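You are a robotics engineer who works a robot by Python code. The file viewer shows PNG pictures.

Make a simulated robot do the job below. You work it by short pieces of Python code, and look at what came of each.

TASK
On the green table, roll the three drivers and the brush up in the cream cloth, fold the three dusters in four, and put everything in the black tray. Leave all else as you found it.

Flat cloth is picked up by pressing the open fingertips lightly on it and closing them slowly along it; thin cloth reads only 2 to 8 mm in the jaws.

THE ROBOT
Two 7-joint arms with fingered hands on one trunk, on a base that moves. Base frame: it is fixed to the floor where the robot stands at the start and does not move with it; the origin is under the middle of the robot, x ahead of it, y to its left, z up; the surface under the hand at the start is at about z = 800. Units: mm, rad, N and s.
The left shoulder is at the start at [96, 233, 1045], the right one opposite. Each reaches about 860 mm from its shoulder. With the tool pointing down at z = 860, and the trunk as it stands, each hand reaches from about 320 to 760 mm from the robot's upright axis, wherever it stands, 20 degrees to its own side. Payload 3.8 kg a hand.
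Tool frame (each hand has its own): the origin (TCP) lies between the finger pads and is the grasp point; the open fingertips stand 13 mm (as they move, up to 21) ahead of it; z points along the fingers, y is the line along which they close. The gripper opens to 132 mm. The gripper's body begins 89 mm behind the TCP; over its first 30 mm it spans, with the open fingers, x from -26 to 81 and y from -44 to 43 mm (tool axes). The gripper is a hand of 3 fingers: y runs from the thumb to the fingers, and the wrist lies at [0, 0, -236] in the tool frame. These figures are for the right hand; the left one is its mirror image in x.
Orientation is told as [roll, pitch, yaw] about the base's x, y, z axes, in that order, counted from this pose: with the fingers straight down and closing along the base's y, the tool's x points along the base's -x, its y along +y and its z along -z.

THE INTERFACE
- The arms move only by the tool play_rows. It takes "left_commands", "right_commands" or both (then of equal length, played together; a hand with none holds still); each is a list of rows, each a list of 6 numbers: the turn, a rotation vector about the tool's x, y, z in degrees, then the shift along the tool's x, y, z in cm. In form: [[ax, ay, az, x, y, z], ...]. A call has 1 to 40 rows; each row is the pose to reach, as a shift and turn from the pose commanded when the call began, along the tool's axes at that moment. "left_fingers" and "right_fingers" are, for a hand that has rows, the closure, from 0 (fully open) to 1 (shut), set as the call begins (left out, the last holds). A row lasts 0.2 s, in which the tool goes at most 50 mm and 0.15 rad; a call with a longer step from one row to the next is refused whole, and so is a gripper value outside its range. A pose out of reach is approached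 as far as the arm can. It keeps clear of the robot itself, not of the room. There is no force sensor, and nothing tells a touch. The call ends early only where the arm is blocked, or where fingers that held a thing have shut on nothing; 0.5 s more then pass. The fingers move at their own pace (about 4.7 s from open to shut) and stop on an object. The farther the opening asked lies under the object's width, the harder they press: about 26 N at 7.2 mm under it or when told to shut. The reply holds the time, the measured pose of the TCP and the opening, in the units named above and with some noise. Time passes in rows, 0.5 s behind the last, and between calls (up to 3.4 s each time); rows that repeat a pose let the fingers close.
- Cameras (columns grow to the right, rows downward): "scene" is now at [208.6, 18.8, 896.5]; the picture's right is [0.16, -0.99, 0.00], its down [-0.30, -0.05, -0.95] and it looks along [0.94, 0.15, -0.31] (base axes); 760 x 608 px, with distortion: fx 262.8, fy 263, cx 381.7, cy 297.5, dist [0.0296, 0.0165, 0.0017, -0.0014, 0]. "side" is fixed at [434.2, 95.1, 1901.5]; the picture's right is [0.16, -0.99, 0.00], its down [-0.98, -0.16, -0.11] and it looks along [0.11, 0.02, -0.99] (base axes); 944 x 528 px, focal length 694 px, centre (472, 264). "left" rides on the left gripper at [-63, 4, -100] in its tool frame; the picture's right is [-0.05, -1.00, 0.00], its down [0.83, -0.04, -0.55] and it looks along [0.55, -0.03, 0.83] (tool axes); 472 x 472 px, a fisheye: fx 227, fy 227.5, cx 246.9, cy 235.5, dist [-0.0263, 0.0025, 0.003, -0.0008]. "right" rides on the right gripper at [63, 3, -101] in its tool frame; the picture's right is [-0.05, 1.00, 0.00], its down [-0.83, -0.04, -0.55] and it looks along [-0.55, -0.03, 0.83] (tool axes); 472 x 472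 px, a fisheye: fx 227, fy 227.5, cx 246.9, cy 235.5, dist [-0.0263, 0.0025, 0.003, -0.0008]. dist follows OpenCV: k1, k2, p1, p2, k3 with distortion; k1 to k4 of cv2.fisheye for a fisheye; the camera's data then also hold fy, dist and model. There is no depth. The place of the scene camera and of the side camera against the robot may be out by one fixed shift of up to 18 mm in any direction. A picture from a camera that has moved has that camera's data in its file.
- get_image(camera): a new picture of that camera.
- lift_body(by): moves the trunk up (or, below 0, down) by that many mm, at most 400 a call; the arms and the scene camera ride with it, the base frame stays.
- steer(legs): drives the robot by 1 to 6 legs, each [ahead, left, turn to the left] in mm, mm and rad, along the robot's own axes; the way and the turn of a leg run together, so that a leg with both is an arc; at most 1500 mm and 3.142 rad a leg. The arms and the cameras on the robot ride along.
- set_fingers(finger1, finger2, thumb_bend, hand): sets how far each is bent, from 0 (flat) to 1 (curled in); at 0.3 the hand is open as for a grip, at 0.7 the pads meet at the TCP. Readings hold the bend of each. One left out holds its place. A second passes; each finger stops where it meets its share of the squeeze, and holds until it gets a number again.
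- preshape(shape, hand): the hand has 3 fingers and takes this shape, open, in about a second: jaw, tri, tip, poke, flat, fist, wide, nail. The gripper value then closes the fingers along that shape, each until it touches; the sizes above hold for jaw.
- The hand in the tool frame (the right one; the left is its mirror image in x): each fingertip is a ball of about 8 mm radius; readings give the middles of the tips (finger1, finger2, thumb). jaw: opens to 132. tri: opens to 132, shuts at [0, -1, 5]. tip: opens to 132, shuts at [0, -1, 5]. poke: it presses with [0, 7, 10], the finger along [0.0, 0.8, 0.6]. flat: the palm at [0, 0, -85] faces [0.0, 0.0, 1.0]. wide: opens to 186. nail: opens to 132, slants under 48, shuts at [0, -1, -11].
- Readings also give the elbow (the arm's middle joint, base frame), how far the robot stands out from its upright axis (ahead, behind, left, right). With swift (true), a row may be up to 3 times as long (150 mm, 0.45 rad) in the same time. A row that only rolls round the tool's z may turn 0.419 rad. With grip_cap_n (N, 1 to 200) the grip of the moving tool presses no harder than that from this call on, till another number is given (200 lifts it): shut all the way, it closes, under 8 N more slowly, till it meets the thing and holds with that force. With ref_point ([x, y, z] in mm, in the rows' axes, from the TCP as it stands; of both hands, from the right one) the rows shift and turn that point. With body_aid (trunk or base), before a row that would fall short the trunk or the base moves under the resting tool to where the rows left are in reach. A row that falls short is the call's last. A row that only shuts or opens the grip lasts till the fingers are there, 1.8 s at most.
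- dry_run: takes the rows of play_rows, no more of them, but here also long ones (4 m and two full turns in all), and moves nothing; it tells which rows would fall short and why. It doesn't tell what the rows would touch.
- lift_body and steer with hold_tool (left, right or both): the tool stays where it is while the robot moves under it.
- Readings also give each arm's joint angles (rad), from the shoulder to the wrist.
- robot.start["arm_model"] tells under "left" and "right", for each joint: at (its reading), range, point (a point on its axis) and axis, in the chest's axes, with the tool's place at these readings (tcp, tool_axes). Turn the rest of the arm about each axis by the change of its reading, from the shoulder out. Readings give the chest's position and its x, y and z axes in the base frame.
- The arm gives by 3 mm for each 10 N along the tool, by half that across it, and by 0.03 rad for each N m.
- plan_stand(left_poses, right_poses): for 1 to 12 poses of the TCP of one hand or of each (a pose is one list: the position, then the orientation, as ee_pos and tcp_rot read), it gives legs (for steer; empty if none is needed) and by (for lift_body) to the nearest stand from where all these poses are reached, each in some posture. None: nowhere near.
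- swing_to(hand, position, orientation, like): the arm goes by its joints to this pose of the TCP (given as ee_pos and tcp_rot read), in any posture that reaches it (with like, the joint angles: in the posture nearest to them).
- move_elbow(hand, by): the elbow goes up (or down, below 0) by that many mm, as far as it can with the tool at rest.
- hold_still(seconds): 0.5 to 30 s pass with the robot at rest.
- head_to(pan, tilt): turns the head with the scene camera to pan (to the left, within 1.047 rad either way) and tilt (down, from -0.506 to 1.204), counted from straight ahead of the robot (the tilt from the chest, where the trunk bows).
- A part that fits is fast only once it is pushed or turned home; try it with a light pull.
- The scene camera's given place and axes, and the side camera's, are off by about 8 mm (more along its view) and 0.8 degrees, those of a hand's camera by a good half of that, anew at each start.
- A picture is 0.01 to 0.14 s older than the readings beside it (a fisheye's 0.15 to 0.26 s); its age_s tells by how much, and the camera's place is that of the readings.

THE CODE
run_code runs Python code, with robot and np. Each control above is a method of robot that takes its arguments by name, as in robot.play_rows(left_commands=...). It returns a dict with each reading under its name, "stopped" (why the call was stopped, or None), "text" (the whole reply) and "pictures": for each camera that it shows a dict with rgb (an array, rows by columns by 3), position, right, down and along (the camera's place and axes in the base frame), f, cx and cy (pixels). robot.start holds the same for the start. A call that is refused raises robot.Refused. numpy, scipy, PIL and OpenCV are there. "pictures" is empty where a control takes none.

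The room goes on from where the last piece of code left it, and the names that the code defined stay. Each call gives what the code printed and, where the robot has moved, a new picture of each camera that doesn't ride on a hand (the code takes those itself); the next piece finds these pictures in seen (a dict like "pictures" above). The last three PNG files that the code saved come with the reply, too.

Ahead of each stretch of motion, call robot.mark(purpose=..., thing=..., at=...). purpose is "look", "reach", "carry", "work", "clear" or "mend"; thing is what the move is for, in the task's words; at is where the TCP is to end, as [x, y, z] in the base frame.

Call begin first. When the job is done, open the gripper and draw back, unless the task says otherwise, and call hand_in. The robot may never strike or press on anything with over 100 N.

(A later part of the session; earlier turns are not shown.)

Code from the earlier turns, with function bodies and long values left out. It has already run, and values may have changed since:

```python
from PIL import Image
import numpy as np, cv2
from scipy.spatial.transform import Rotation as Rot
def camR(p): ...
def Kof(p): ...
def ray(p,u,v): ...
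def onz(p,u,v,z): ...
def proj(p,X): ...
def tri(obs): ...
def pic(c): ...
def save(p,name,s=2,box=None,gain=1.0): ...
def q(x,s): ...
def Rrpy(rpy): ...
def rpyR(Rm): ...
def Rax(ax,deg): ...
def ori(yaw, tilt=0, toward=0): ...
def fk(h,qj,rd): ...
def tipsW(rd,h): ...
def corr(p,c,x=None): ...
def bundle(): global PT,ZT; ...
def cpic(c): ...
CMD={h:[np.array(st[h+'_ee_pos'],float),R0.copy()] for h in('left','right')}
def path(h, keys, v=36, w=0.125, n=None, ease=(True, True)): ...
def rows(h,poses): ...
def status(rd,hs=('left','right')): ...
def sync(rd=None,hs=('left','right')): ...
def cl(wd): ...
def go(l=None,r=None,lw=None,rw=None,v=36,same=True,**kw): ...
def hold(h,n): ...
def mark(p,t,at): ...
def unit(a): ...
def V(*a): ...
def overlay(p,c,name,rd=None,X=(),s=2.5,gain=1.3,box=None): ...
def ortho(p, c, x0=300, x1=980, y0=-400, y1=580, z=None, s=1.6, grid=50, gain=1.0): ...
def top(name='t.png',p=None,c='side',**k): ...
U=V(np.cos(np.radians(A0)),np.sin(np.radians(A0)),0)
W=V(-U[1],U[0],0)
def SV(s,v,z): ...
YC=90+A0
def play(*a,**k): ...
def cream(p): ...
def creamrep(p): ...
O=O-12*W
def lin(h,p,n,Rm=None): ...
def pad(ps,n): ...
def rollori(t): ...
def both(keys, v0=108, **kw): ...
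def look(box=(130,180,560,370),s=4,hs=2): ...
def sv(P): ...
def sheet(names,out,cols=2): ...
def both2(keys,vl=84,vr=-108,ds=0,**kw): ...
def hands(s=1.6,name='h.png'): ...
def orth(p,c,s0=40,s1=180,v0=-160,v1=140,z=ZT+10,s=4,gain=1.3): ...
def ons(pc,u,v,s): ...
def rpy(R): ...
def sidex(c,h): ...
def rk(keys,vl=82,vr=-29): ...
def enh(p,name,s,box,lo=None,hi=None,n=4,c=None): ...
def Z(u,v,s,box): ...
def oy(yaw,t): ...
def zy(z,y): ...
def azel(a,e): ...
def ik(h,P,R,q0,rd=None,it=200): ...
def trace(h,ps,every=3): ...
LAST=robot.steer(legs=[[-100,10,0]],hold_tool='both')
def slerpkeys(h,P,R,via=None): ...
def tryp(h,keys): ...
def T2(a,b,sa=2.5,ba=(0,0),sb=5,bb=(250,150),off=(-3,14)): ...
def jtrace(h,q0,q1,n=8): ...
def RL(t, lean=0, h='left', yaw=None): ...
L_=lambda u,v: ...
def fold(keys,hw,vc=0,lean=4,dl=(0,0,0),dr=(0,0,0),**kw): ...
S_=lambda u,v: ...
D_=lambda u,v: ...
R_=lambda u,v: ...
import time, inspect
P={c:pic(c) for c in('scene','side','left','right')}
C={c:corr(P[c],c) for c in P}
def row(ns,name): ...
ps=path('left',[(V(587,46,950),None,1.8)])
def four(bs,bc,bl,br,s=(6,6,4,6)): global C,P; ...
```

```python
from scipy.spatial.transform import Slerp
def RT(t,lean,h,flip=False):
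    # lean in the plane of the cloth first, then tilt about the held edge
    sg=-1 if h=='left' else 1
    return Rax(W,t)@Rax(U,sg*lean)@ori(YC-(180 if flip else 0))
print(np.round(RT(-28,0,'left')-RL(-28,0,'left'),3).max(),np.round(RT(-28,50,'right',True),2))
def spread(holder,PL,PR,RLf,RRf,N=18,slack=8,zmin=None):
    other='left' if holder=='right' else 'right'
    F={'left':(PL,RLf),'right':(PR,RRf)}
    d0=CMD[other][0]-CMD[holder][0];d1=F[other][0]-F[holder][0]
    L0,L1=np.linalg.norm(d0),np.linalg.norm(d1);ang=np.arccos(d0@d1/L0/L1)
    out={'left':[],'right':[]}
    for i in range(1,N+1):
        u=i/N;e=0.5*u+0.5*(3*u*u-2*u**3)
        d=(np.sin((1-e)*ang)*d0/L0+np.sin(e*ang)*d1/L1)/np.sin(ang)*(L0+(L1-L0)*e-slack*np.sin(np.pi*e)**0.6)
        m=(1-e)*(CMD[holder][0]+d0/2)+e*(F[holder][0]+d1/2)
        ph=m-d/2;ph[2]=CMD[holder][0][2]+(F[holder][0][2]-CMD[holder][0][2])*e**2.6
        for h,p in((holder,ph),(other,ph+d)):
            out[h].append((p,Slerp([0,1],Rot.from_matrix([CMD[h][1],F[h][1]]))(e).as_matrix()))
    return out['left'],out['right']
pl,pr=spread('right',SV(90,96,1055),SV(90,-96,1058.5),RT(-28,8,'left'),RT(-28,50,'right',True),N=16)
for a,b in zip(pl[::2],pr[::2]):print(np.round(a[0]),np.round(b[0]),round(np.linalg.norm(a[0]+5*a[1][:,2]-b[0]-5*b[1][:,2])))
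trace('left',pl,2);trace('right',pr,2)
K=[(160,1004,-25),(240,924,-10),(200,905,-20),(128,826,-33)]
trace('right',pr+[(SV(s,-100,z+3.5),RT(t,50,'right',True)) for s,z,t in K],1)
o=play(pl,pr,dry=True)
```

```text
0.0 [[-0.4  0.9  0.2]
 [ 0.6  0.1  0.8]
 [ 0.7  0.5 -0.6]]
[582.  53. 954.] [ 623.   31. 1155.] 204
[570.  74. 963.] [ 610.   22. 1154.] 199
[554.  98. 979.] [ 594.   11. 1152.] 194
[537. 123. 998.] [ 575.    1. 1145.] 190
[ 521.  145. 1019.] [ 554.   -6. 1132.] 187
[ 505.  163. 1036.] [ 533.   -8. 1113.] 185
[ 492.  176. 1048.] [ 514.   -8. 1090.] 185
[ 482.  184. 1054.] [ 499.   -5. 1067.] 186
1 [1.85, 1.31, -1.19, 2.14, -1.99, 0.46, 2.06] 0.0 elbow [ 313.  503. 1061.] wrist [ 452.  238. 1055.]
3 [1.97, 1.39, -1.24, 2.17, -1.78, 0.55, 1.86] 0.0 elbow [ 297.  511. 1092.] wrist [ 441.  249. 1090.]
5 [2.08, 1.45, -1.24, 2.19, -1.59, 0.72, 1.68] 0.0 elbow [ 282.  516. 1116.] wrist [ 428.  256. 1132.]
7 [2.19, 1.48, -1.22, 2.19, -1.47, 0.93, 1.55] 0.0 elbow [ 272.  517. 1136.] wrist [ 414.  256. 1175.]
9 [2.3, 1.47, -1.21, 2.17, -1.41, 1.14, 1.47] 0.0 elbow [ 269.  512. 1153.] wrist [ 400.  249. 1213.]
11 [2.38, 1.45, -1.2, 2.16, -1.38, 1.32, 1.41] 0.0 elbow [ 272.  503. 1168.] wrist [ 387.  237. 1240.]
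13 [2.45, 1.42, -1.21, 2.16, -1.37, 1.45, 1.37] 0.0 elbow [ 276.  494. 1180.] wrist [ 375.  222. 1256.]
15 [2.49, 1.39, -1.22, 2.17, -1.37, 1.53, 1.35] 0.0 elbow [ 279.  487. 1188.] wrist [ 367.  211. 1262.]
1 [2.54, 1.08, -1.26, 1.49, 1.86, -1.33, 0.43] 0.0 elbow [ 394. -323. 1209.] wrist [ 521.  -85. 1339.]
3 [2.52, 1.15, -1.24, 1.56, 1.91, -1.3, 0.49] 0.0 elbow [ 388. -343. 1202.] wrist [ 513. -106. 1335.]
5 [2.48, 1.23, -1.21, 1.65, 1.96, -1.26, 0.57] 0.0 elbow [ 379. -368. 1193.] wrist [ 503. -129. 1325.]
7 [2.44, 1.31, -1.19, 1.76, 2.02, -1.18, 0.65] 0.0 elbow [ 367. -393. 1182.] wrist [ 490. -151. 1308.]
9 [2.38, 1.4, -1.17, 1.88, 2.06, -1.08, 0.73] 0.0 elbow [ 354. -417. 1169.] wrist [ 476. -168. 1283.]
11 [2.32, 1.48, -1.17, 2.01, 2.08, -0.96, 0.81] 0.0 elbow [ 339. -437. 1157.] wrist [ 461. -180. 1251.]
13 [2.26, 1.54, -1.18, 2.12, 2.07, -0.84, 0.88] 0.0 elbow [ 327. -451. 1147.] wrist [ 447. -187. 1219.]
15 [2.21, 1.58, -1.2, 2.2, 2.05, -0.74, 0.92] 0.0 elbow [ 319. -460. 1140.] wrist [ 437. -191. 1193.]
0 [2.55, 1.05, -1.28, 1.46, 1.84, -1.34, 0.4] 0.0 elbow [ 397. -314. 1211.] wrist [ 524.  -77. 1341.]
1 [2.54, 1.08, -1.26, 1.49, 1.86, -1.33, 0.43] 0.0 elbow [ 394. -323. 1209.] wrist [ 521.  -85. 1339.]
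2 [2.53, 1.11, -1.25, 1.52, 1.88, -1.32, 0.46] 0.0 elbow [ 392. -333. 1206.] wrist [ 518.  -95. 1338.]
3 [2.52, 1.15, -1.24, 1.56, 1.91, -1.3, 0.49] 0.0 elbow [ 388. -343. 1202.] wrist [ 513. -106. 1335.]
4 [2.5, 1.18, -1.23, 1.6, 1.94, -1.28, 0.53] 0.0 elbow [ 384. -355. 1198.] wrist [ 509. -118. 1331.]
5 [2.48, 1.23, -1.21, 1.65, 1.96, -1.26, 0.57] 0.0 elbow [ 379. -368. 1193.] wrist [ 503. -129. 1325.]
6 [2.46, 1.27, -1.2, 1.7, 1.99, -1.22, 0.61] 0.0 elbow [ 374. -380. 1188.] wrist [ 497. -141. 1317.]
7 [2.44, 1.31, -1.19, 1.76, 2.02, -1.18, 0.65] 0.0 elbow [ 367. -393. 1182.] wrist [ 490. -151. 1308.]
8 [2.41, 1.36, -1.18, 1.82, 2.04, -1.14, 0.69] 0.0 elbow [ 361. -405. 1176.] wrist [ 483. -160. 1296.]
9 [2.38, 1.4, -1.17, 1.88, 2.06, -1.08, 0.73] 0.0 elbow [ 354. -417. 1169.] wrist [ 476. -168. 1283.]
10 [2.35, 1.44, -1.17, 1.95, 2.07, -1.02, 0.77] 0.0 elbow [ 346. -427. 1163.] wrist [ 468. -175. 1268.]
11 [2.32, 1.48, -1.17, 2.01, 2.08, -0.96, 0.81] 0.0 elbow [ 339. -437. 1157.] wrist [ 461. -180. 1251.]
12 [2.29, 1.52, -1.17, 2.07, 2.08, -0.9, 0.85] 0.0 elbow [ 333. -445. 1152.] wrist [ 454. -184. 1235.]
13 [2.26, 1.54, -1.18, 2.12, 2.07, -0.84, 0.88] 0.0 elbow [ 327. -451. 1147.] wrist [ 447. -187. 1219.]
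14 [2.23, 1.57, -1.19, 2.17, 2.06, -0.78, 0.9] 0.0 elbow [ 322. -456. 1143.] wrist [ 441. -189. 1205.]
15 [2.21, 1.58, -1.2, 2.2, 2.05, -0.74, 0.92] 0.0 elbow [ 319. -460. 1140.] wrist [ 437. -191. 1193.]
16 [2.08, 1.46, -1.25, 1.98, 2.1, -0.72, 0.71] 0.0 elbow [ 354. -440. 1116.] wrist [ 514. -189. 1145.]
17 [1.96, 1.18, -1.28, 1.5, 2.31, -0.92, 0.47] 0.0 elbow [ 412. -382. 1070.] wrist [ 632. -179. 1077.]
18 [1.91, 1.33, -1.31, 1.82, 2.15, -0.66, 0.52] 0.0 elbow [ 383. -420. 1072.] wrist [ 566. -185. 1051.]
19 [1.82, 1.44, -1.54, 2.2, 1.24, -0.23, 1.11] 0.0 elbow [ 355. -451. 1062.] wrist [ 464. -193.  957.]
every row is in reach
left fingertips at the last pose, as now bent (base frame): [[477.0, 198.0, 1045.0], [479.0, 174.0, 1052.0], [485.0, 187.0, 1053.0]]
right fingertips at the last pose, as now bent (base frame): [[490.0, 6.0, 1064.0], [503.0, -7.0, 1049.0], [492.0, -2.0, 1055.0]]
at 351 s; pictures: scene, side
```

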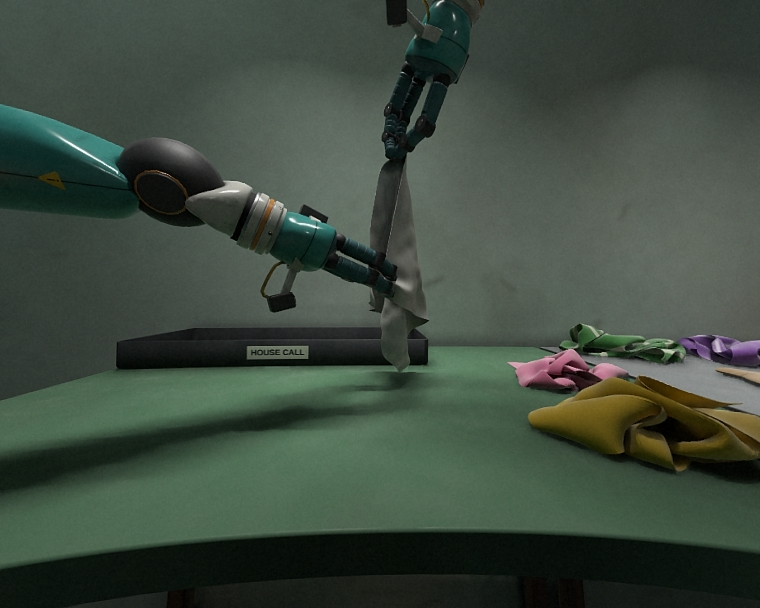

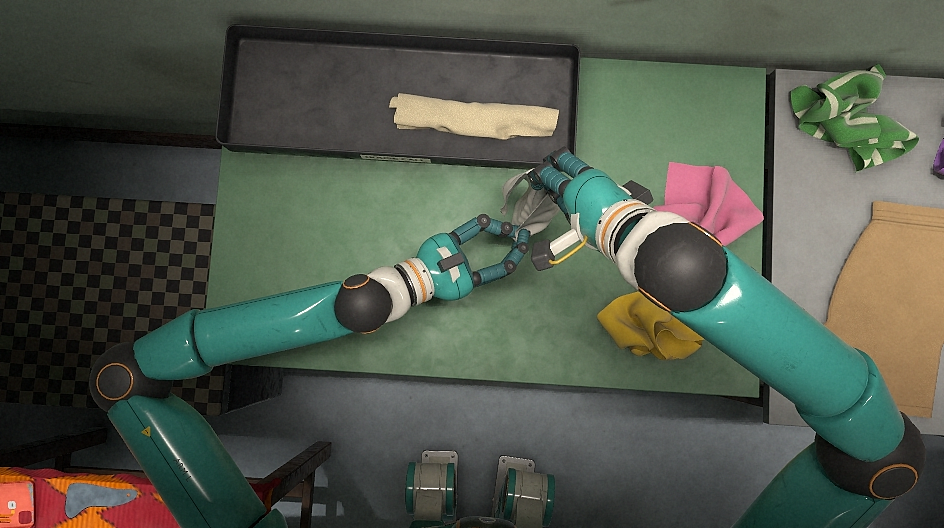

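```python
pl,pr=spread('right',SV(90,101,1055),SV(90,-102,1058.5),RT(-28,8,'left'),RT(-28,50,'right',True),N=15)
mark('work','white duster',SV(90,101,1055))
play(pl,pr)
```

```text
left [476.9, 189.4, 1056.2] err [-1.4 -2.4  1.2] [ 0.2 -0.1 -0.3] w 0.0 tips [[-11.7, 4.6, 6.9], [11.9, 5.0, 5.4], [0.8, -2.5, 4.1]] q [2.48, 1.4, -1.2, 2.17, -1.37, 1.54, 1.34]
right [491.7, -8.1, 1059.2] err [-2.6  2.5  0.7] [0.5 0.1 0.1] w 0.0 tips [[11.9, 0.0, 4.5], [-12.2, 4.4, 6.5], [0.0, -3.4, 3.6]] q [2.19, 1.6, -1.18, 2.21, 2.07, -0.73, 0.91]
at 355 s; pictures: scene, side
```

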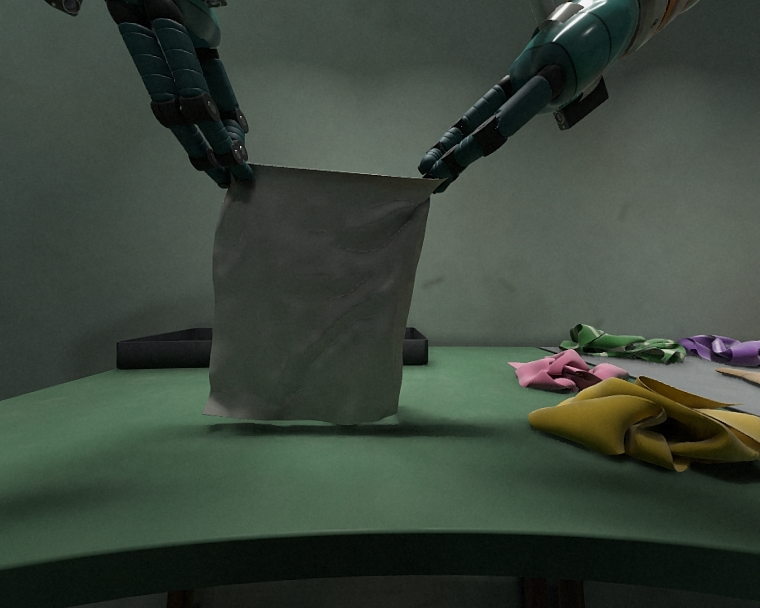

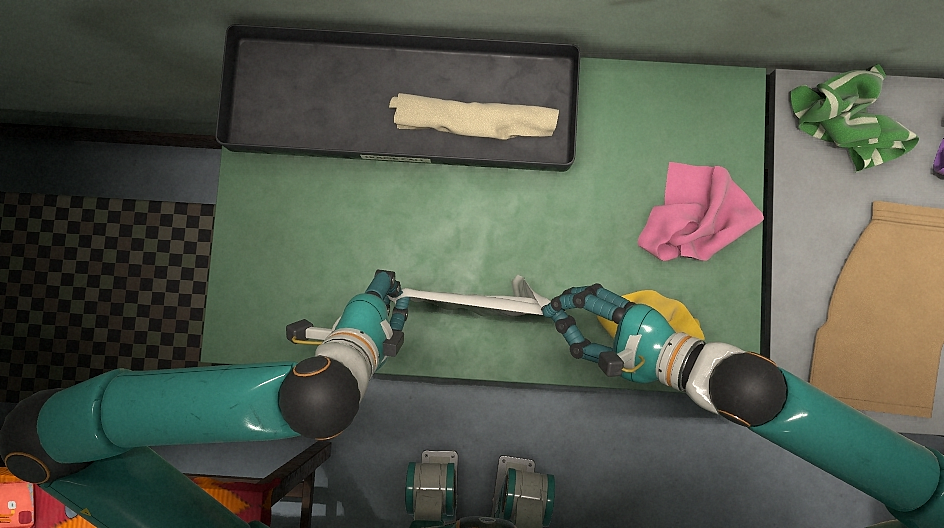

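```python
four((380,240,620,400),(220,120,540,460),(100,60,400,360),(80,60,380,360),s=(3.5,2.5,2.5,2.5))
```

```text
at 359 s; pictures: a.png, b.png
```

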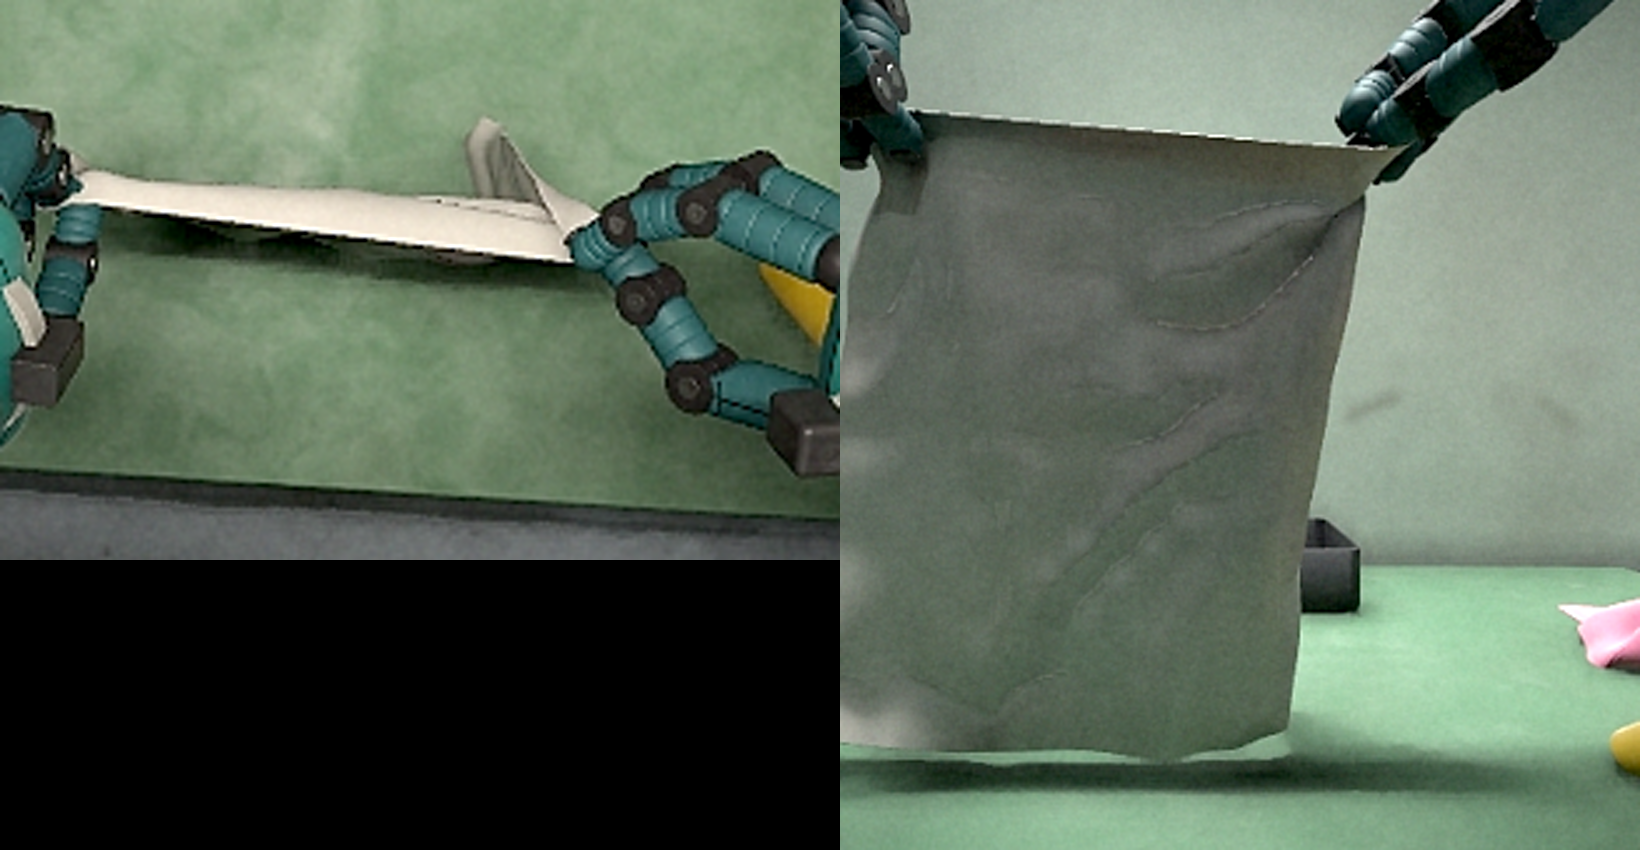

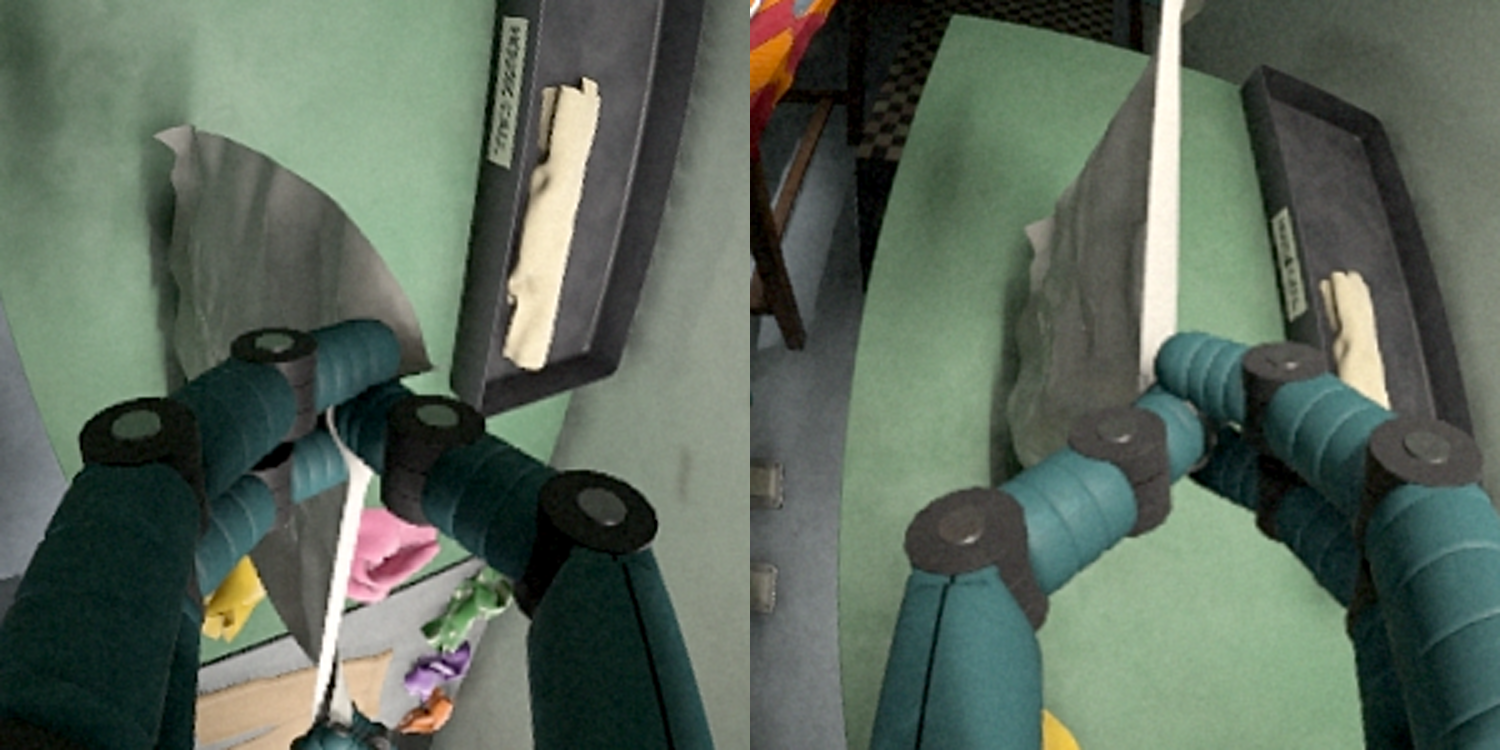

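```python
enh(P['scene'],'a.png',9,(385,135,485,235),c='scene')
enh(P['side'],'b.png',9,(495,260,595,340),c='side')
enh(P['left'],'c.png',9,(190,290,280,380),c='left')
for n,uv in(('TL',(250,165)),('TR',(443,180)),('BL',(203,414)),('BR',(397,413)),('Bm',(300,420)),('Bm2',(350,424))):
    print(n,np.round(ons(C['scene'],uv[0],uv[1]+2.8,93),1))
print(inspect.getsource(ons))
rd=robot.get_image(camera='scene');print(rd['left_ee_pos'],rd['right_ee_pos'],CMD['left'][0],CMD['right'][0],rd['right_fingertips'],rd['left_fingertips'])
```

```text
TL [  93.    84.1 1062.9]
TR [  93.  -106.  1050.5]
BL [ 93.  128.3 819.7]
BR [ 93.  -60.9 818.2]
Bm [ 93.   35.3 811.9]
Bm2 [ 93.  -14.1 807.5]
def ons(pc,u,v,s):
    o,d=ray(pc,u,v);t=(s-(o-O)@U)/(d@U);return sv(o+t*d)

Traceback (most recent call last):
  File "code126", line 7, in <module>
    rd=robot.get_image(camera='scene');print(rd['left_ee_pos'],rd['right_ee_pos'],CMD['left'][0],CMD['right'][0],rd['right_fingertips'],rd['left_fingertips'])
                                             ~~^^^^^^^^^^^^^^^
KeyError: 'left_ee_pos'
at 359 s; pictures: a.png, b.png, c.png
```

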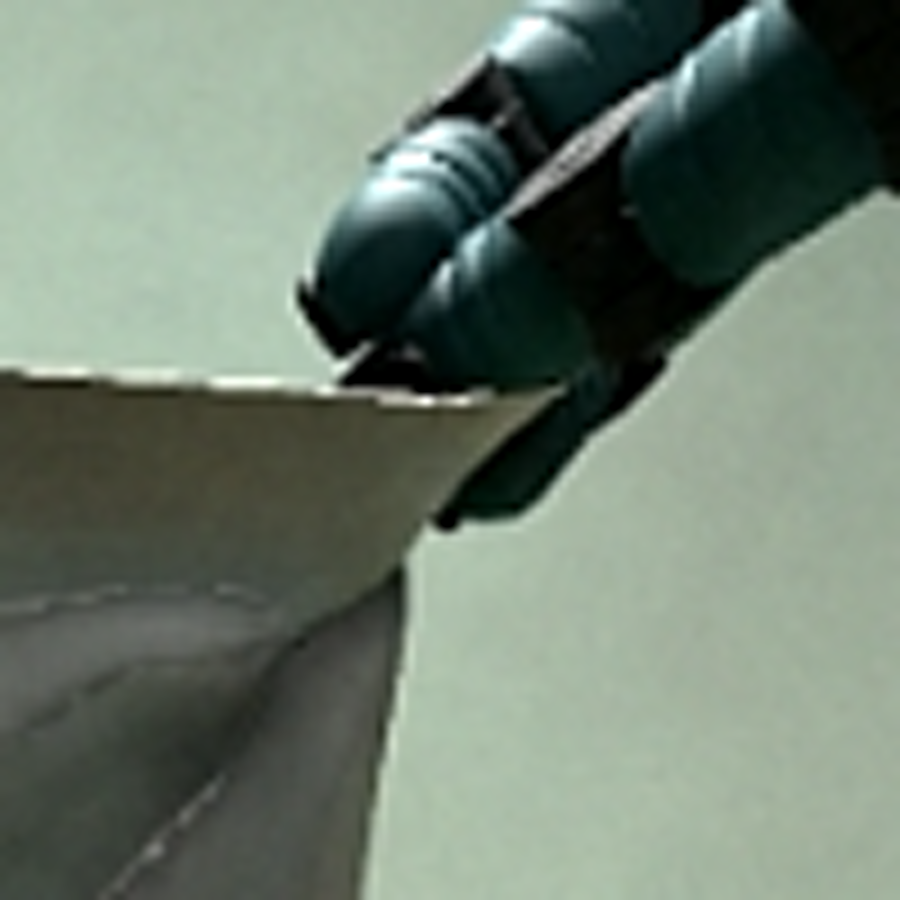

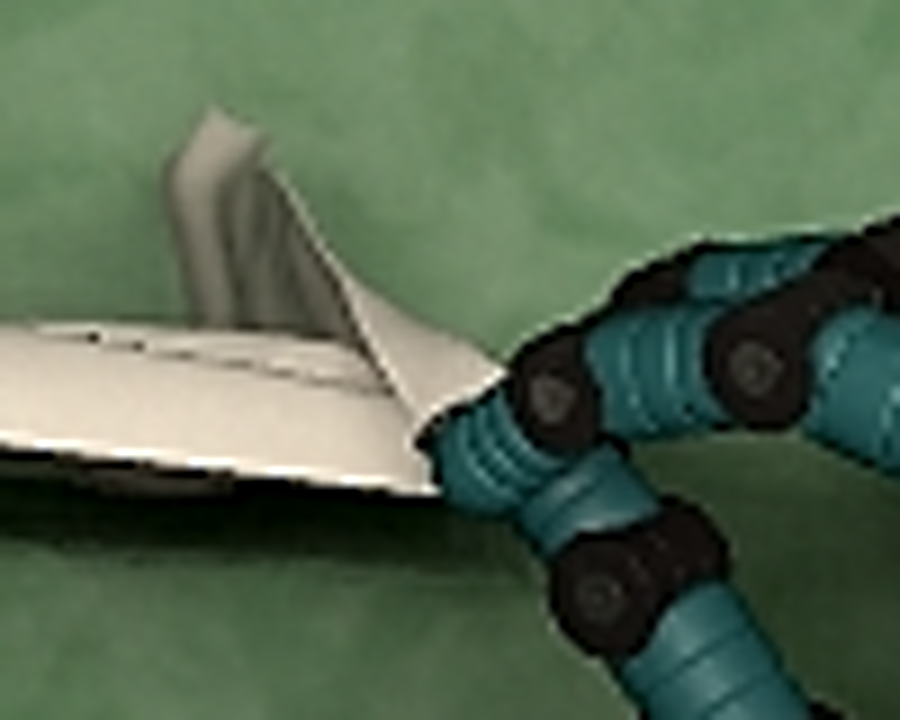

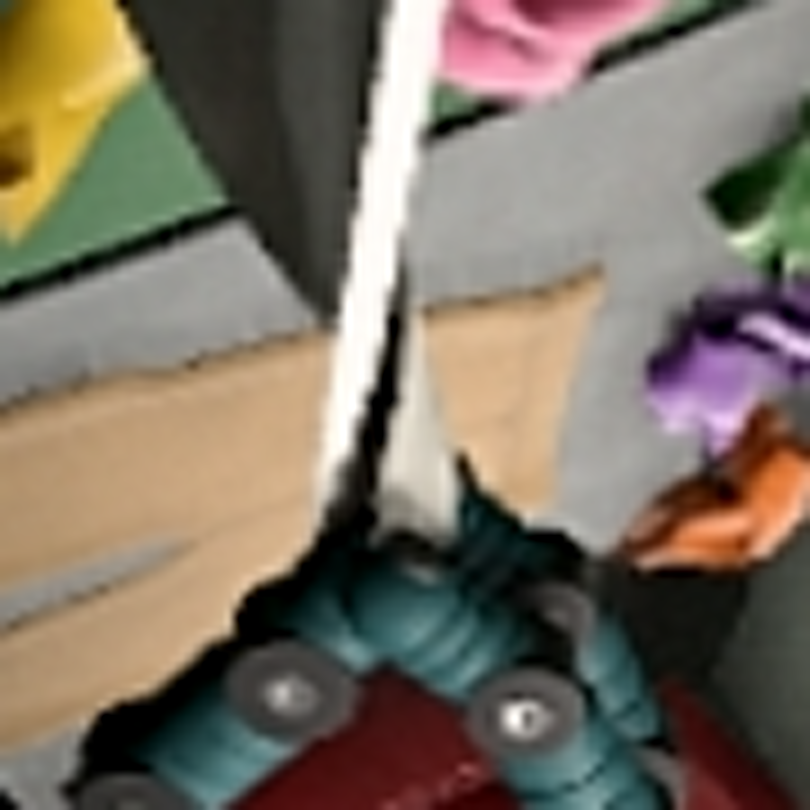

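```python
enh(P['right'],'a.png',7,(200,160,340,300),lo=0,hi=160,c='right')
enh(P['left'],'b.png',7,(170,160,310,300),lo=0,hi=160,c='left')
Pr_,Rr_=np.array(LAST['right_ee_pos']),Rrpy(LAST['right_tcp_rot'])
def tool(X,h='right'): return np.round((X-np.array(LAST[h+'_ee_pos']))@Rrpy(LAST[h+'_tcp_rot']),1)
X,r=tri([(C['scene'],203.6,414+2.8),(C['left'],100+152/2.5,60+134/2.5),(C['right'],80+(1025-750)/2.5,60+228/2.5)]);print('BL',sv(X),r)
for n,uv in(('kinkTR',Z(560,385,9,(385,135))),('under',Z(405,570,9,(385,135)))):
    for s in(70,80,90,100): 
        o,d=ray(C['scene'],uv[0]+.6,uv[1]-2.8*0);t=(s-(o-O)@U)/(d@U);print(n,s,tool(o+t*d))
for c in C: print(c,np.round(proj(C[c],tipsW(LAST,'right')),1).tolist())
for n,uv in(('edgeA',Z(420,440,9,(495,260))),('ridge',Z(500,370,9,(495,260))),('top',Z(440,490,9,(495,260))),('BR',Z(215,108,9,(495,260)))):
    for z in(1060,1045,1030,820): print(n,z,tool(onz(C['side'],uv[0]+2,uv[1]+1.2,z)),np.round(sv(onz(C['side'],uv[0]+2,uv[1]+1.2,z))))
```

```text
BL [ 81.7 122.2 826.6] [2.557828298137857, 0.6798030020985377, 2.948240688969322]
kinkTR 70 [ -6.3 -22.   -1.6]
kinkTR 80 [ -8.4 -11.   -3.1]
kinkTR 90 [-10.6  -0.1  -4.5]
kinkTR 100 [-12.7  10.8  -6. ]
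under 70 [ -9.  -30.7  20.7]
under 80 [-11.3 -20.1  20.2]
under 90 [-13.6  -9.5  19.6]
under 100 [-15.8   1.1  19.1]
scene [[426.8, 163.9], [437.9, 186.1], [435.1, 174.2]]
side [[550.2, 309.1], [560.8, 299.8], [556.2, 309.1]]
left [[237.6, 358.0], [241.3, 346.9], [234.8, 353.4]]
right [[256.8, 206.8], [265.8, 242.4], [251.4, 227.6]]
edgeA 1060 [14.  -3.3 12.9] [  84.  -80. 1060.]
edgeA 1045 [ 2.6 -9.6 20.4] [  84.  -82. 1045.]
edgeA 1030 [ -8.9 -16.   27.8] [  85.  -84. 1030.]
edgeA 820 [-169.6 -105.1  132.3] [  96. -105.  820.]
ridge 1060 [4.  5.8 8.2] [  94.  -90. 1060.]
ridge 1045 [-7.7 -0.4 15.6] [  95.  -92. 1045.]
ridge 1030 [-19.4  -6.6  23. ] [  96.  -94. 1030.]
ridge 820 [-182.6  -93.4  126.2] [ 109. -118.  820.]
top 1060 [14.4 -9.   8.6] [  77.  -84. 1060.]
top 1045 [  2.9 -15.4  15.9] [  78.  -85. 1045.]
top 1030 [ -8.6 -21.9  23.3] [  78.  -87. 1030.]
top 820 [-169.2 -112.4  126.7] [  87. -109.  820.]
BR 1060 [18.3 34.1 49.3] [ 126.  -50. 1060.]
BR 1045 [ 6.9 28.4 57.4] [ 127.  -51. 1045.]
BR 1030 [-4.5 22.7 65.5] [ 129.  -52. 1030.]
BR 820 [-164.1  -57.   179.1] [150. -65. 820.]
at 359 s; pictures: a.png, b.png
```

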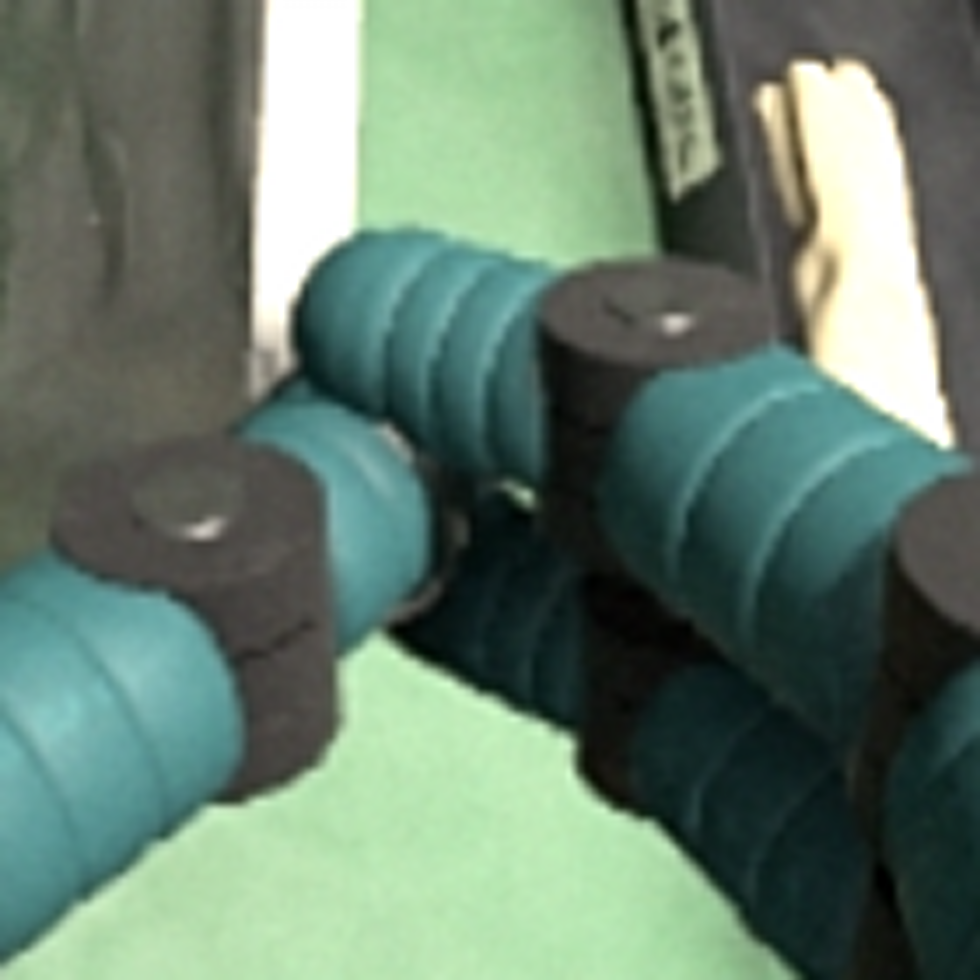

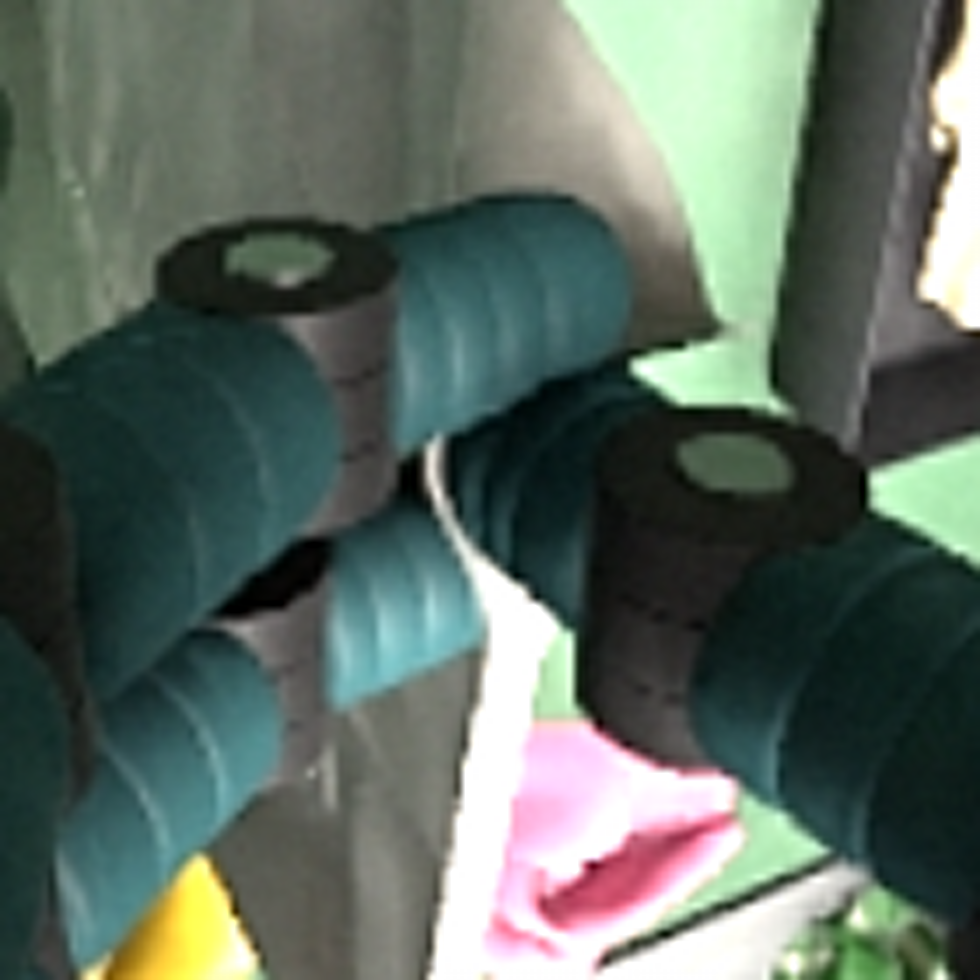

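```python
print([np.round(j['range'],2).tolist() for j in robot.start['arm_model']['right']['joints']] if 'joints' in robot.start['arm_model']['right'] else robot.start['arm_model']['right'])
def RY(t,lean,yaw,h='right'):
    sg=-1 if h=='left' else 1
    return Rax(W,t)@Rax(U,sg*lean)@ori(yaw)
q0=LAST['right_joint angles']
for lean in(5,20,35):
  for yaw in(-185,-205,-225):
    q=q0;out=[]
    for y_ in np.linspace(-85,yaw,8): q,e,_=ik('right',SV(90,-100,1058),RY(-28,lean,y_),q)
    for s,z,t in[(90,1055,-28)]+K:
        q,e,_=ik('right',SV(s,-100,z+3.5),RY(t,lean,yaw),q);out.append((np.round(q[4:],2).tolist(),round(e,2)))
    print(lean,yaw,out)
```

```text
{'at': [2.25409, 1.14406, -1.09694, 2.23018, 2.03261, -1.68896, 0.08465], 'range': [[-1.15192, 2.96706], [-0.40143, 2.56563], [-2.56563, 2.56563], [0.03491, 2.51327], [-2.86234, 2.86234], [-2.00713, 2.00713], [-3.00197, 3.00197]], 'point': [[20.0, -173.9, 0.0], [35.8, -233.1, 31.8], [85.7, -290.1, 91.9], [208.7, -399.8, 248.9], [211.9, -305.1, 279.9], [184.4, -105.0, 293.1], [212.4, -104.6, 245.7]], 'axis': [[0.0, -0.9553, 0.2955], [0.6313, -0.2292, -0.7409], [0.5153, -0.59, 0.6216], [-0.8262, -0.1494, 0.5431], [-0.1359, 0.9886, 0.0653], [0.8576, 0.0843, 0.5074], [0.5086, 0.0075, -0.861]], 'slides': [False, False, False, False, False, False, False], 'tcp': [304.6, -103.3, 89.6], 'tool_axes': [[-0.861, 0.0003, -0.5086], [-0.0036, 1.0, 0.0066], [0.5086, 0.0075, -0.861]]}
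5 -185 [([1.9, -1.24, 3.0], np.float64(0.17)), ([1.93, -1.04, 3.0], np.float64(0.01)), ([2.15, -1.14, 2.62], np.float64(0.0)), ([1.89, -0.88, 2.96], np.float64(0.0)), ([0.66, -1.99, 3.0], np.float64(0.0))]
5 -205 [([1.97, -1.12, 3.0], np.float64(0.52)), ([2.17, -0.8, 3.0], np.float64(0.47)), ([2.37, -1.03, 2.86], np.float64(0.0)), ([2.37, -0.58, 3.0], np.float64(0.1)), ([2.86, 0.22, 2.84], np.float64(0.82))]
5 -225 [([2.55, -0.78, 3.0], np.float64(1.26)), ([2.65, -0.58, 3.0], np.float64(0.81)), ([2.72, -0.91, 3.0], np.float64(0.0)), ([2.72, -0.48, 3.0], np.float64(0.37)), ([2.86, 0.28, 3.0], np.float64(0.82))]
20 -185 [([1.92, -1.02, 3.0], np.float64(0.05)), ([1.89, -0.92, 2.91], np.float64(0.0)), ([2.18, -1.02, 2.52], np.float64(0.0)), ([1.88, -0.75, 2.83], np.float64(0.0)), ([0.85, -1.56, 3.0], np.float64(0.0))]
20 -205 [([1.97, -0.94, 3.0], np.float64(0.35)), ([2.11, -0.71, 3.0], np.float64(0.2)), ([2.39, -0.91, 2.75], np.float64(0.0)), ([2.17, -0.54, 3.0], np.float64(0.0)), ([2.86, 0.43, 2.36], np.float64(0.5))]
20 -225 [([2.1, -0.76, 3.0], np.float64(0.7)), ([2.54, -0.49, 3.0], np.float64(0.58)), ([2.68, -0.82, 2.92], np.float64(0.0)), ([2.61, -0.4, 3.0], np.float64(0.04)), ([2.86, 0.43, 2.71], np.float64(0.5))]
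35 -185 [([1.89, -0.97, 2.93], np.float64(0.0)), ([1.87, -0.89, 2.76], np.float64(0.0)), ([2.12, -1.01, 2.43], np.float64(0.0)), ([1.86, -0.76, 2.63], np.float64(0.0)), ([1.03, -0.92, 3.0], np.float64(0.0))]
35 -205 [([2.05, -0.73, 3.0], np.float64(0.14)), ([2.12, -0.64, 2.95], np.float64(0.0)), ([2.45, -0.84, 2.6], np.float64(0.0)), ([2.2, -0.51, 2.78], np.float64(0.0)), ([2.86, 0.34, 2.0], np.float64(0.07))]
35 -225 [([2.17, -0.63, 3.0], np.float64(0.43)), ([2.42, -0.49, 3.0], np.float64(0.16)), ([2.67, -0.77, 2.8], np.float64(0.0)), ([2.49, -0.41, 2.9], np.float64(0.0)), ([2.86, 0.34, 2.35], np.float64(0.07))]
at 359 s; pictures: none, as the robot has not moved
```

```python
def FR(phi): return Rax([0,0,1],phi)@U,Rax([0,0,1],phi)@W
def RF(phi,t,lean,yaw,h):
    A,B=FR(phi);return Rax(B,t)@Rax(A,(-1 if h=='left' else 1)*lean)@ori(yaw)
def PF(c0,phi,a,b,z):
    A,B=FR(phi);p=c0+a*A+b*B;p[2]=z;return p
for phi,s0 in((20,110),(30,115)):
  c0=SV(s0,-15,0)
  for lean in(15,30):
    for yaw in(-190,-205):
        q=q0;out=[]
        for y_ in np.linspace(-85,yaw,8): q,e,_=ik('right',PF(c0,phi,0,-102,1058),RF(phi,-15,lean,y_,'right'),q)
        for a,z,t in[(0,1055,-15),(70,1004,-12),(150,924,-5),(110,905,-12),(70,865,-20),(42,826,-25)]:
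            q,e,_=ik('right',PF(c0,phi,a,-102,z+3.5),RF(phi,t,lean,yaw,'right'),q);out.append((np.round(q[4:],2).tolist(),float(round(e,2))))
        print(phi,lean,yaw,out)
  q=LAST['left_joint angles'];out=[]
  for a,z,t in[(0,1055,-28),(70,1004,-22),(150,924,-10),(110,905,-20),(70,865,-30),(42,826,-36)]:
        q,e,_=ik('left',PF(c0,phi,a,102,z),RF(phi,t,8,YC+phi,'left'),q);out.append((np.round(q[3:],2).tolist(),float(round(e,2))))
  print('left',phi,out)
```

```text
20 15 -190 [([2.16, -1.36, 2.84], 0.0), ([2.14, -1.34, 2.71], 0.0), ([2.18, -1.46, 2.43], 0.0), ([2.08, -1.17, 2.65], 0.0), ([1.86, -0.89, 2.86], 0.0), ([1.81, -0.44, 3.0], 0.0)]
20 15 -205 [([2.31, -1.23, 3.0], 0.0), ([2.33, -1.22, 2.87], 0.0), ([2.39, -1.39, 2.64], 0.0), ([2.29, -1.05, 2.82], 0.0), ([2.1, -0.7, 3.0], 0.0), ([2.19, -0.25, 3.0], 0.0)]
20 30 -190 [([2.37, -1.24, 2.65], 0.0), ([2.37, -1.25, 2.51], 0.0), ([2.42, -1.44, 2.28], 0.0), ([2.34, -1.12, 2.4], 0.0), ([2.2, -0.8, 2.47], 0.0), ([2.04, -0.59, 2.54], 0.0)]
20 30 -205 [([2.39, -1.22, 2.89], 0.0), ([2.4, -1.23, 2.76], 0.0), ([2.45, -1.44, 2.53], 0.0), ([2.37, -1.1, 2.65], 0.0), ([2.23, -0.78, 2.71], 0.0), ([2.08, -0.56, 2.78], 0.0)]
left 20 [([2.17, -1.39, 1.69, 1.83], 0.0), ([2.02, -1.48, 1.57, 1.62], 0.0), ([1.67, -1.43, 1.45, 1.31], 0.0), ([2.0, -1.65, 1.38, 1.58], 0.0), ([2.27, -1.96, 1.41, 1.91], 0.0), ([2.41, -2.2, 1.51, 2.14], 0.0)]
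30 15 -190 [([2.23, -1.38, 2.75], 0.0), ([2.22, -1.38, 2.63], 0.0), ([2.21, -1.66, 2.22], 0.01), ([2.41, -2.01, -0.28], 3.2), ([1.58, -1.34, -3.0], 0.45), ([1.57, -1.02, -3.0], 0.37)]
30 15 -205 [([2.26, -1.37, 2.99], 0.0), ([2.25, -1.37, 2.88], 0.0), ([2.23, -1.66, 2.48], 0.01), ([2.56, -2.01, -0.19], 3.35), ([1.57, -1.34, -3.0], 0.19), ([1.57, -1.03, -3.0], 0.11)]
30 30 -190 [([2.47, -1.34, 2.55], 0.0), ([2.47, -1.38, 2.44], 0.0), ([2.45, -1.64, 2.21], 0.05), ([2.42, -1.28, 2.33], 0.0), ([2.32, -0.95, 2.37], 0.0), ([2.24, -0.74, 2.37], 0.0)]
30 30 -205 [([2.5, -1.32, 2.79], 0.0), ([2.51, -1.36, 2.68], 0.0), ([2.48, -1.63, 2.46], 0.05), ([2.44, -1.27, 2.58], 0.0), ([2.35, -0.94, 2.62], 0.0), ([2.27, -0.73, 2.61], 0.0)]
left 30 [([2.15, -1.37, 1.76, 2.05], 0.0), ([2.06, -1.47, 1.63, 1.84], 0.0), ([1.78, -1.45, 1.46, 1.53], 0.0), ([2.06, -1.65, 1.45, 1.81], 0.0), ([2.3, -1.93, 1.52, 2.14], 0.0), ([2.39, -2.12, 1.63, 2.37], 0.0)]
at 359 s; pictures: none, as the robot has not moved
```

```python
phi=20;c0=SV(108,-12,0)
kr=[(PF(SV(99,-6,0),10,0,-99,1061),RF(10,-21,32,-144,'right'),36),(PF(c0,phi,0,-101,1061),RF(phi,-15,15,-202,'right'),36)]
kl=[(PF(c0,phi,0,101,1058),RF(phi,-28,8,YC+phi,'left'),36)]
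pr=path('right',kr);pl=path('left',kl,n=len(pr));print(len(pr),[round(np.linalg.norm(a[0]-b[0])) for a,b in zip(pl,pr)])
o=play(pl,pr,dry=True)
if 'every row' in o['text']:
    mark('mend','white duster',pr[-1][0]);play(pl,pr)
```

```text
22 [203, 202, 202, 201, 201, 200, 200, 199, 199, 198, 198, 198, 198, 198, 198, 199, 199, 200, 201, 201, 202, 202]
every row is in reach
left fingertips at the last pose, as now bent (base frame): [[461.0, 184.0, 1051.0], [465.0, 160.0, 1052.0], [464.0, 173.0, 1056.0]]
right fingertips at the last pose, as now bent (base frame): [[558.0, -14.0, 1057.0], [535.0, -9.0, 1054.0], [548.0, -8.0, 1059.0]]
left [462.5, 172.9, 1057.7] err [-0.8  0.4 -0.3] [ 0.   0.1 -0. ] w 0.0 tips [[-11.8, 1.0, 6.1], [11.9, 5.0, 5.4], [0.1, 0.9, 2.8]] q [2.58, 1.24, -1.25, 2.17, -1.39, 1.7, 1.83]
right [546.2, -11.9, 1061.4] err [-0.8 -0.5  0.4] [-0.3 -0.  -0.1] w 0.0 tips [[11.9, 0.0, 4.5], [-12.2, 4.4, 6.5], [-0.4, -2.5, 3.6]] q [2.75, 1.16, -1.73, 1.67, 2.23, -1.3, 3.02]
at 364 s; pictures: scene, side
```

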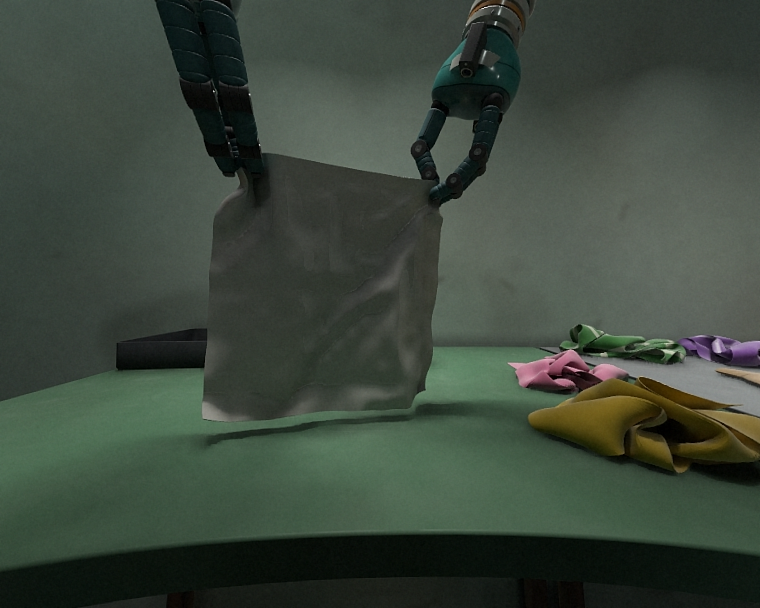

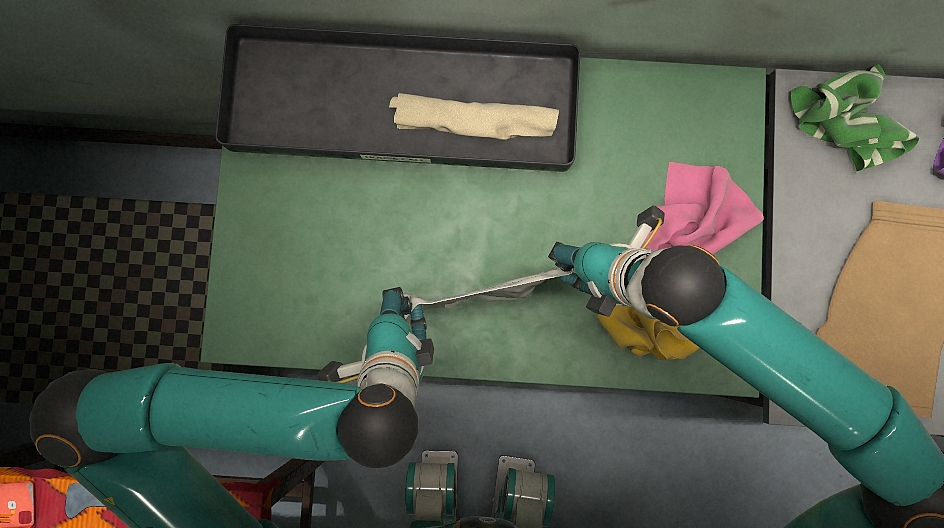

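```python
four((380,220,620,380),(170,120,490,460),(100,60,400,360),(80,60,380,360),s=(3.5,2.5,2.5,2.5))
```

```text
at 365 s; pictures: a.png, b.png
```

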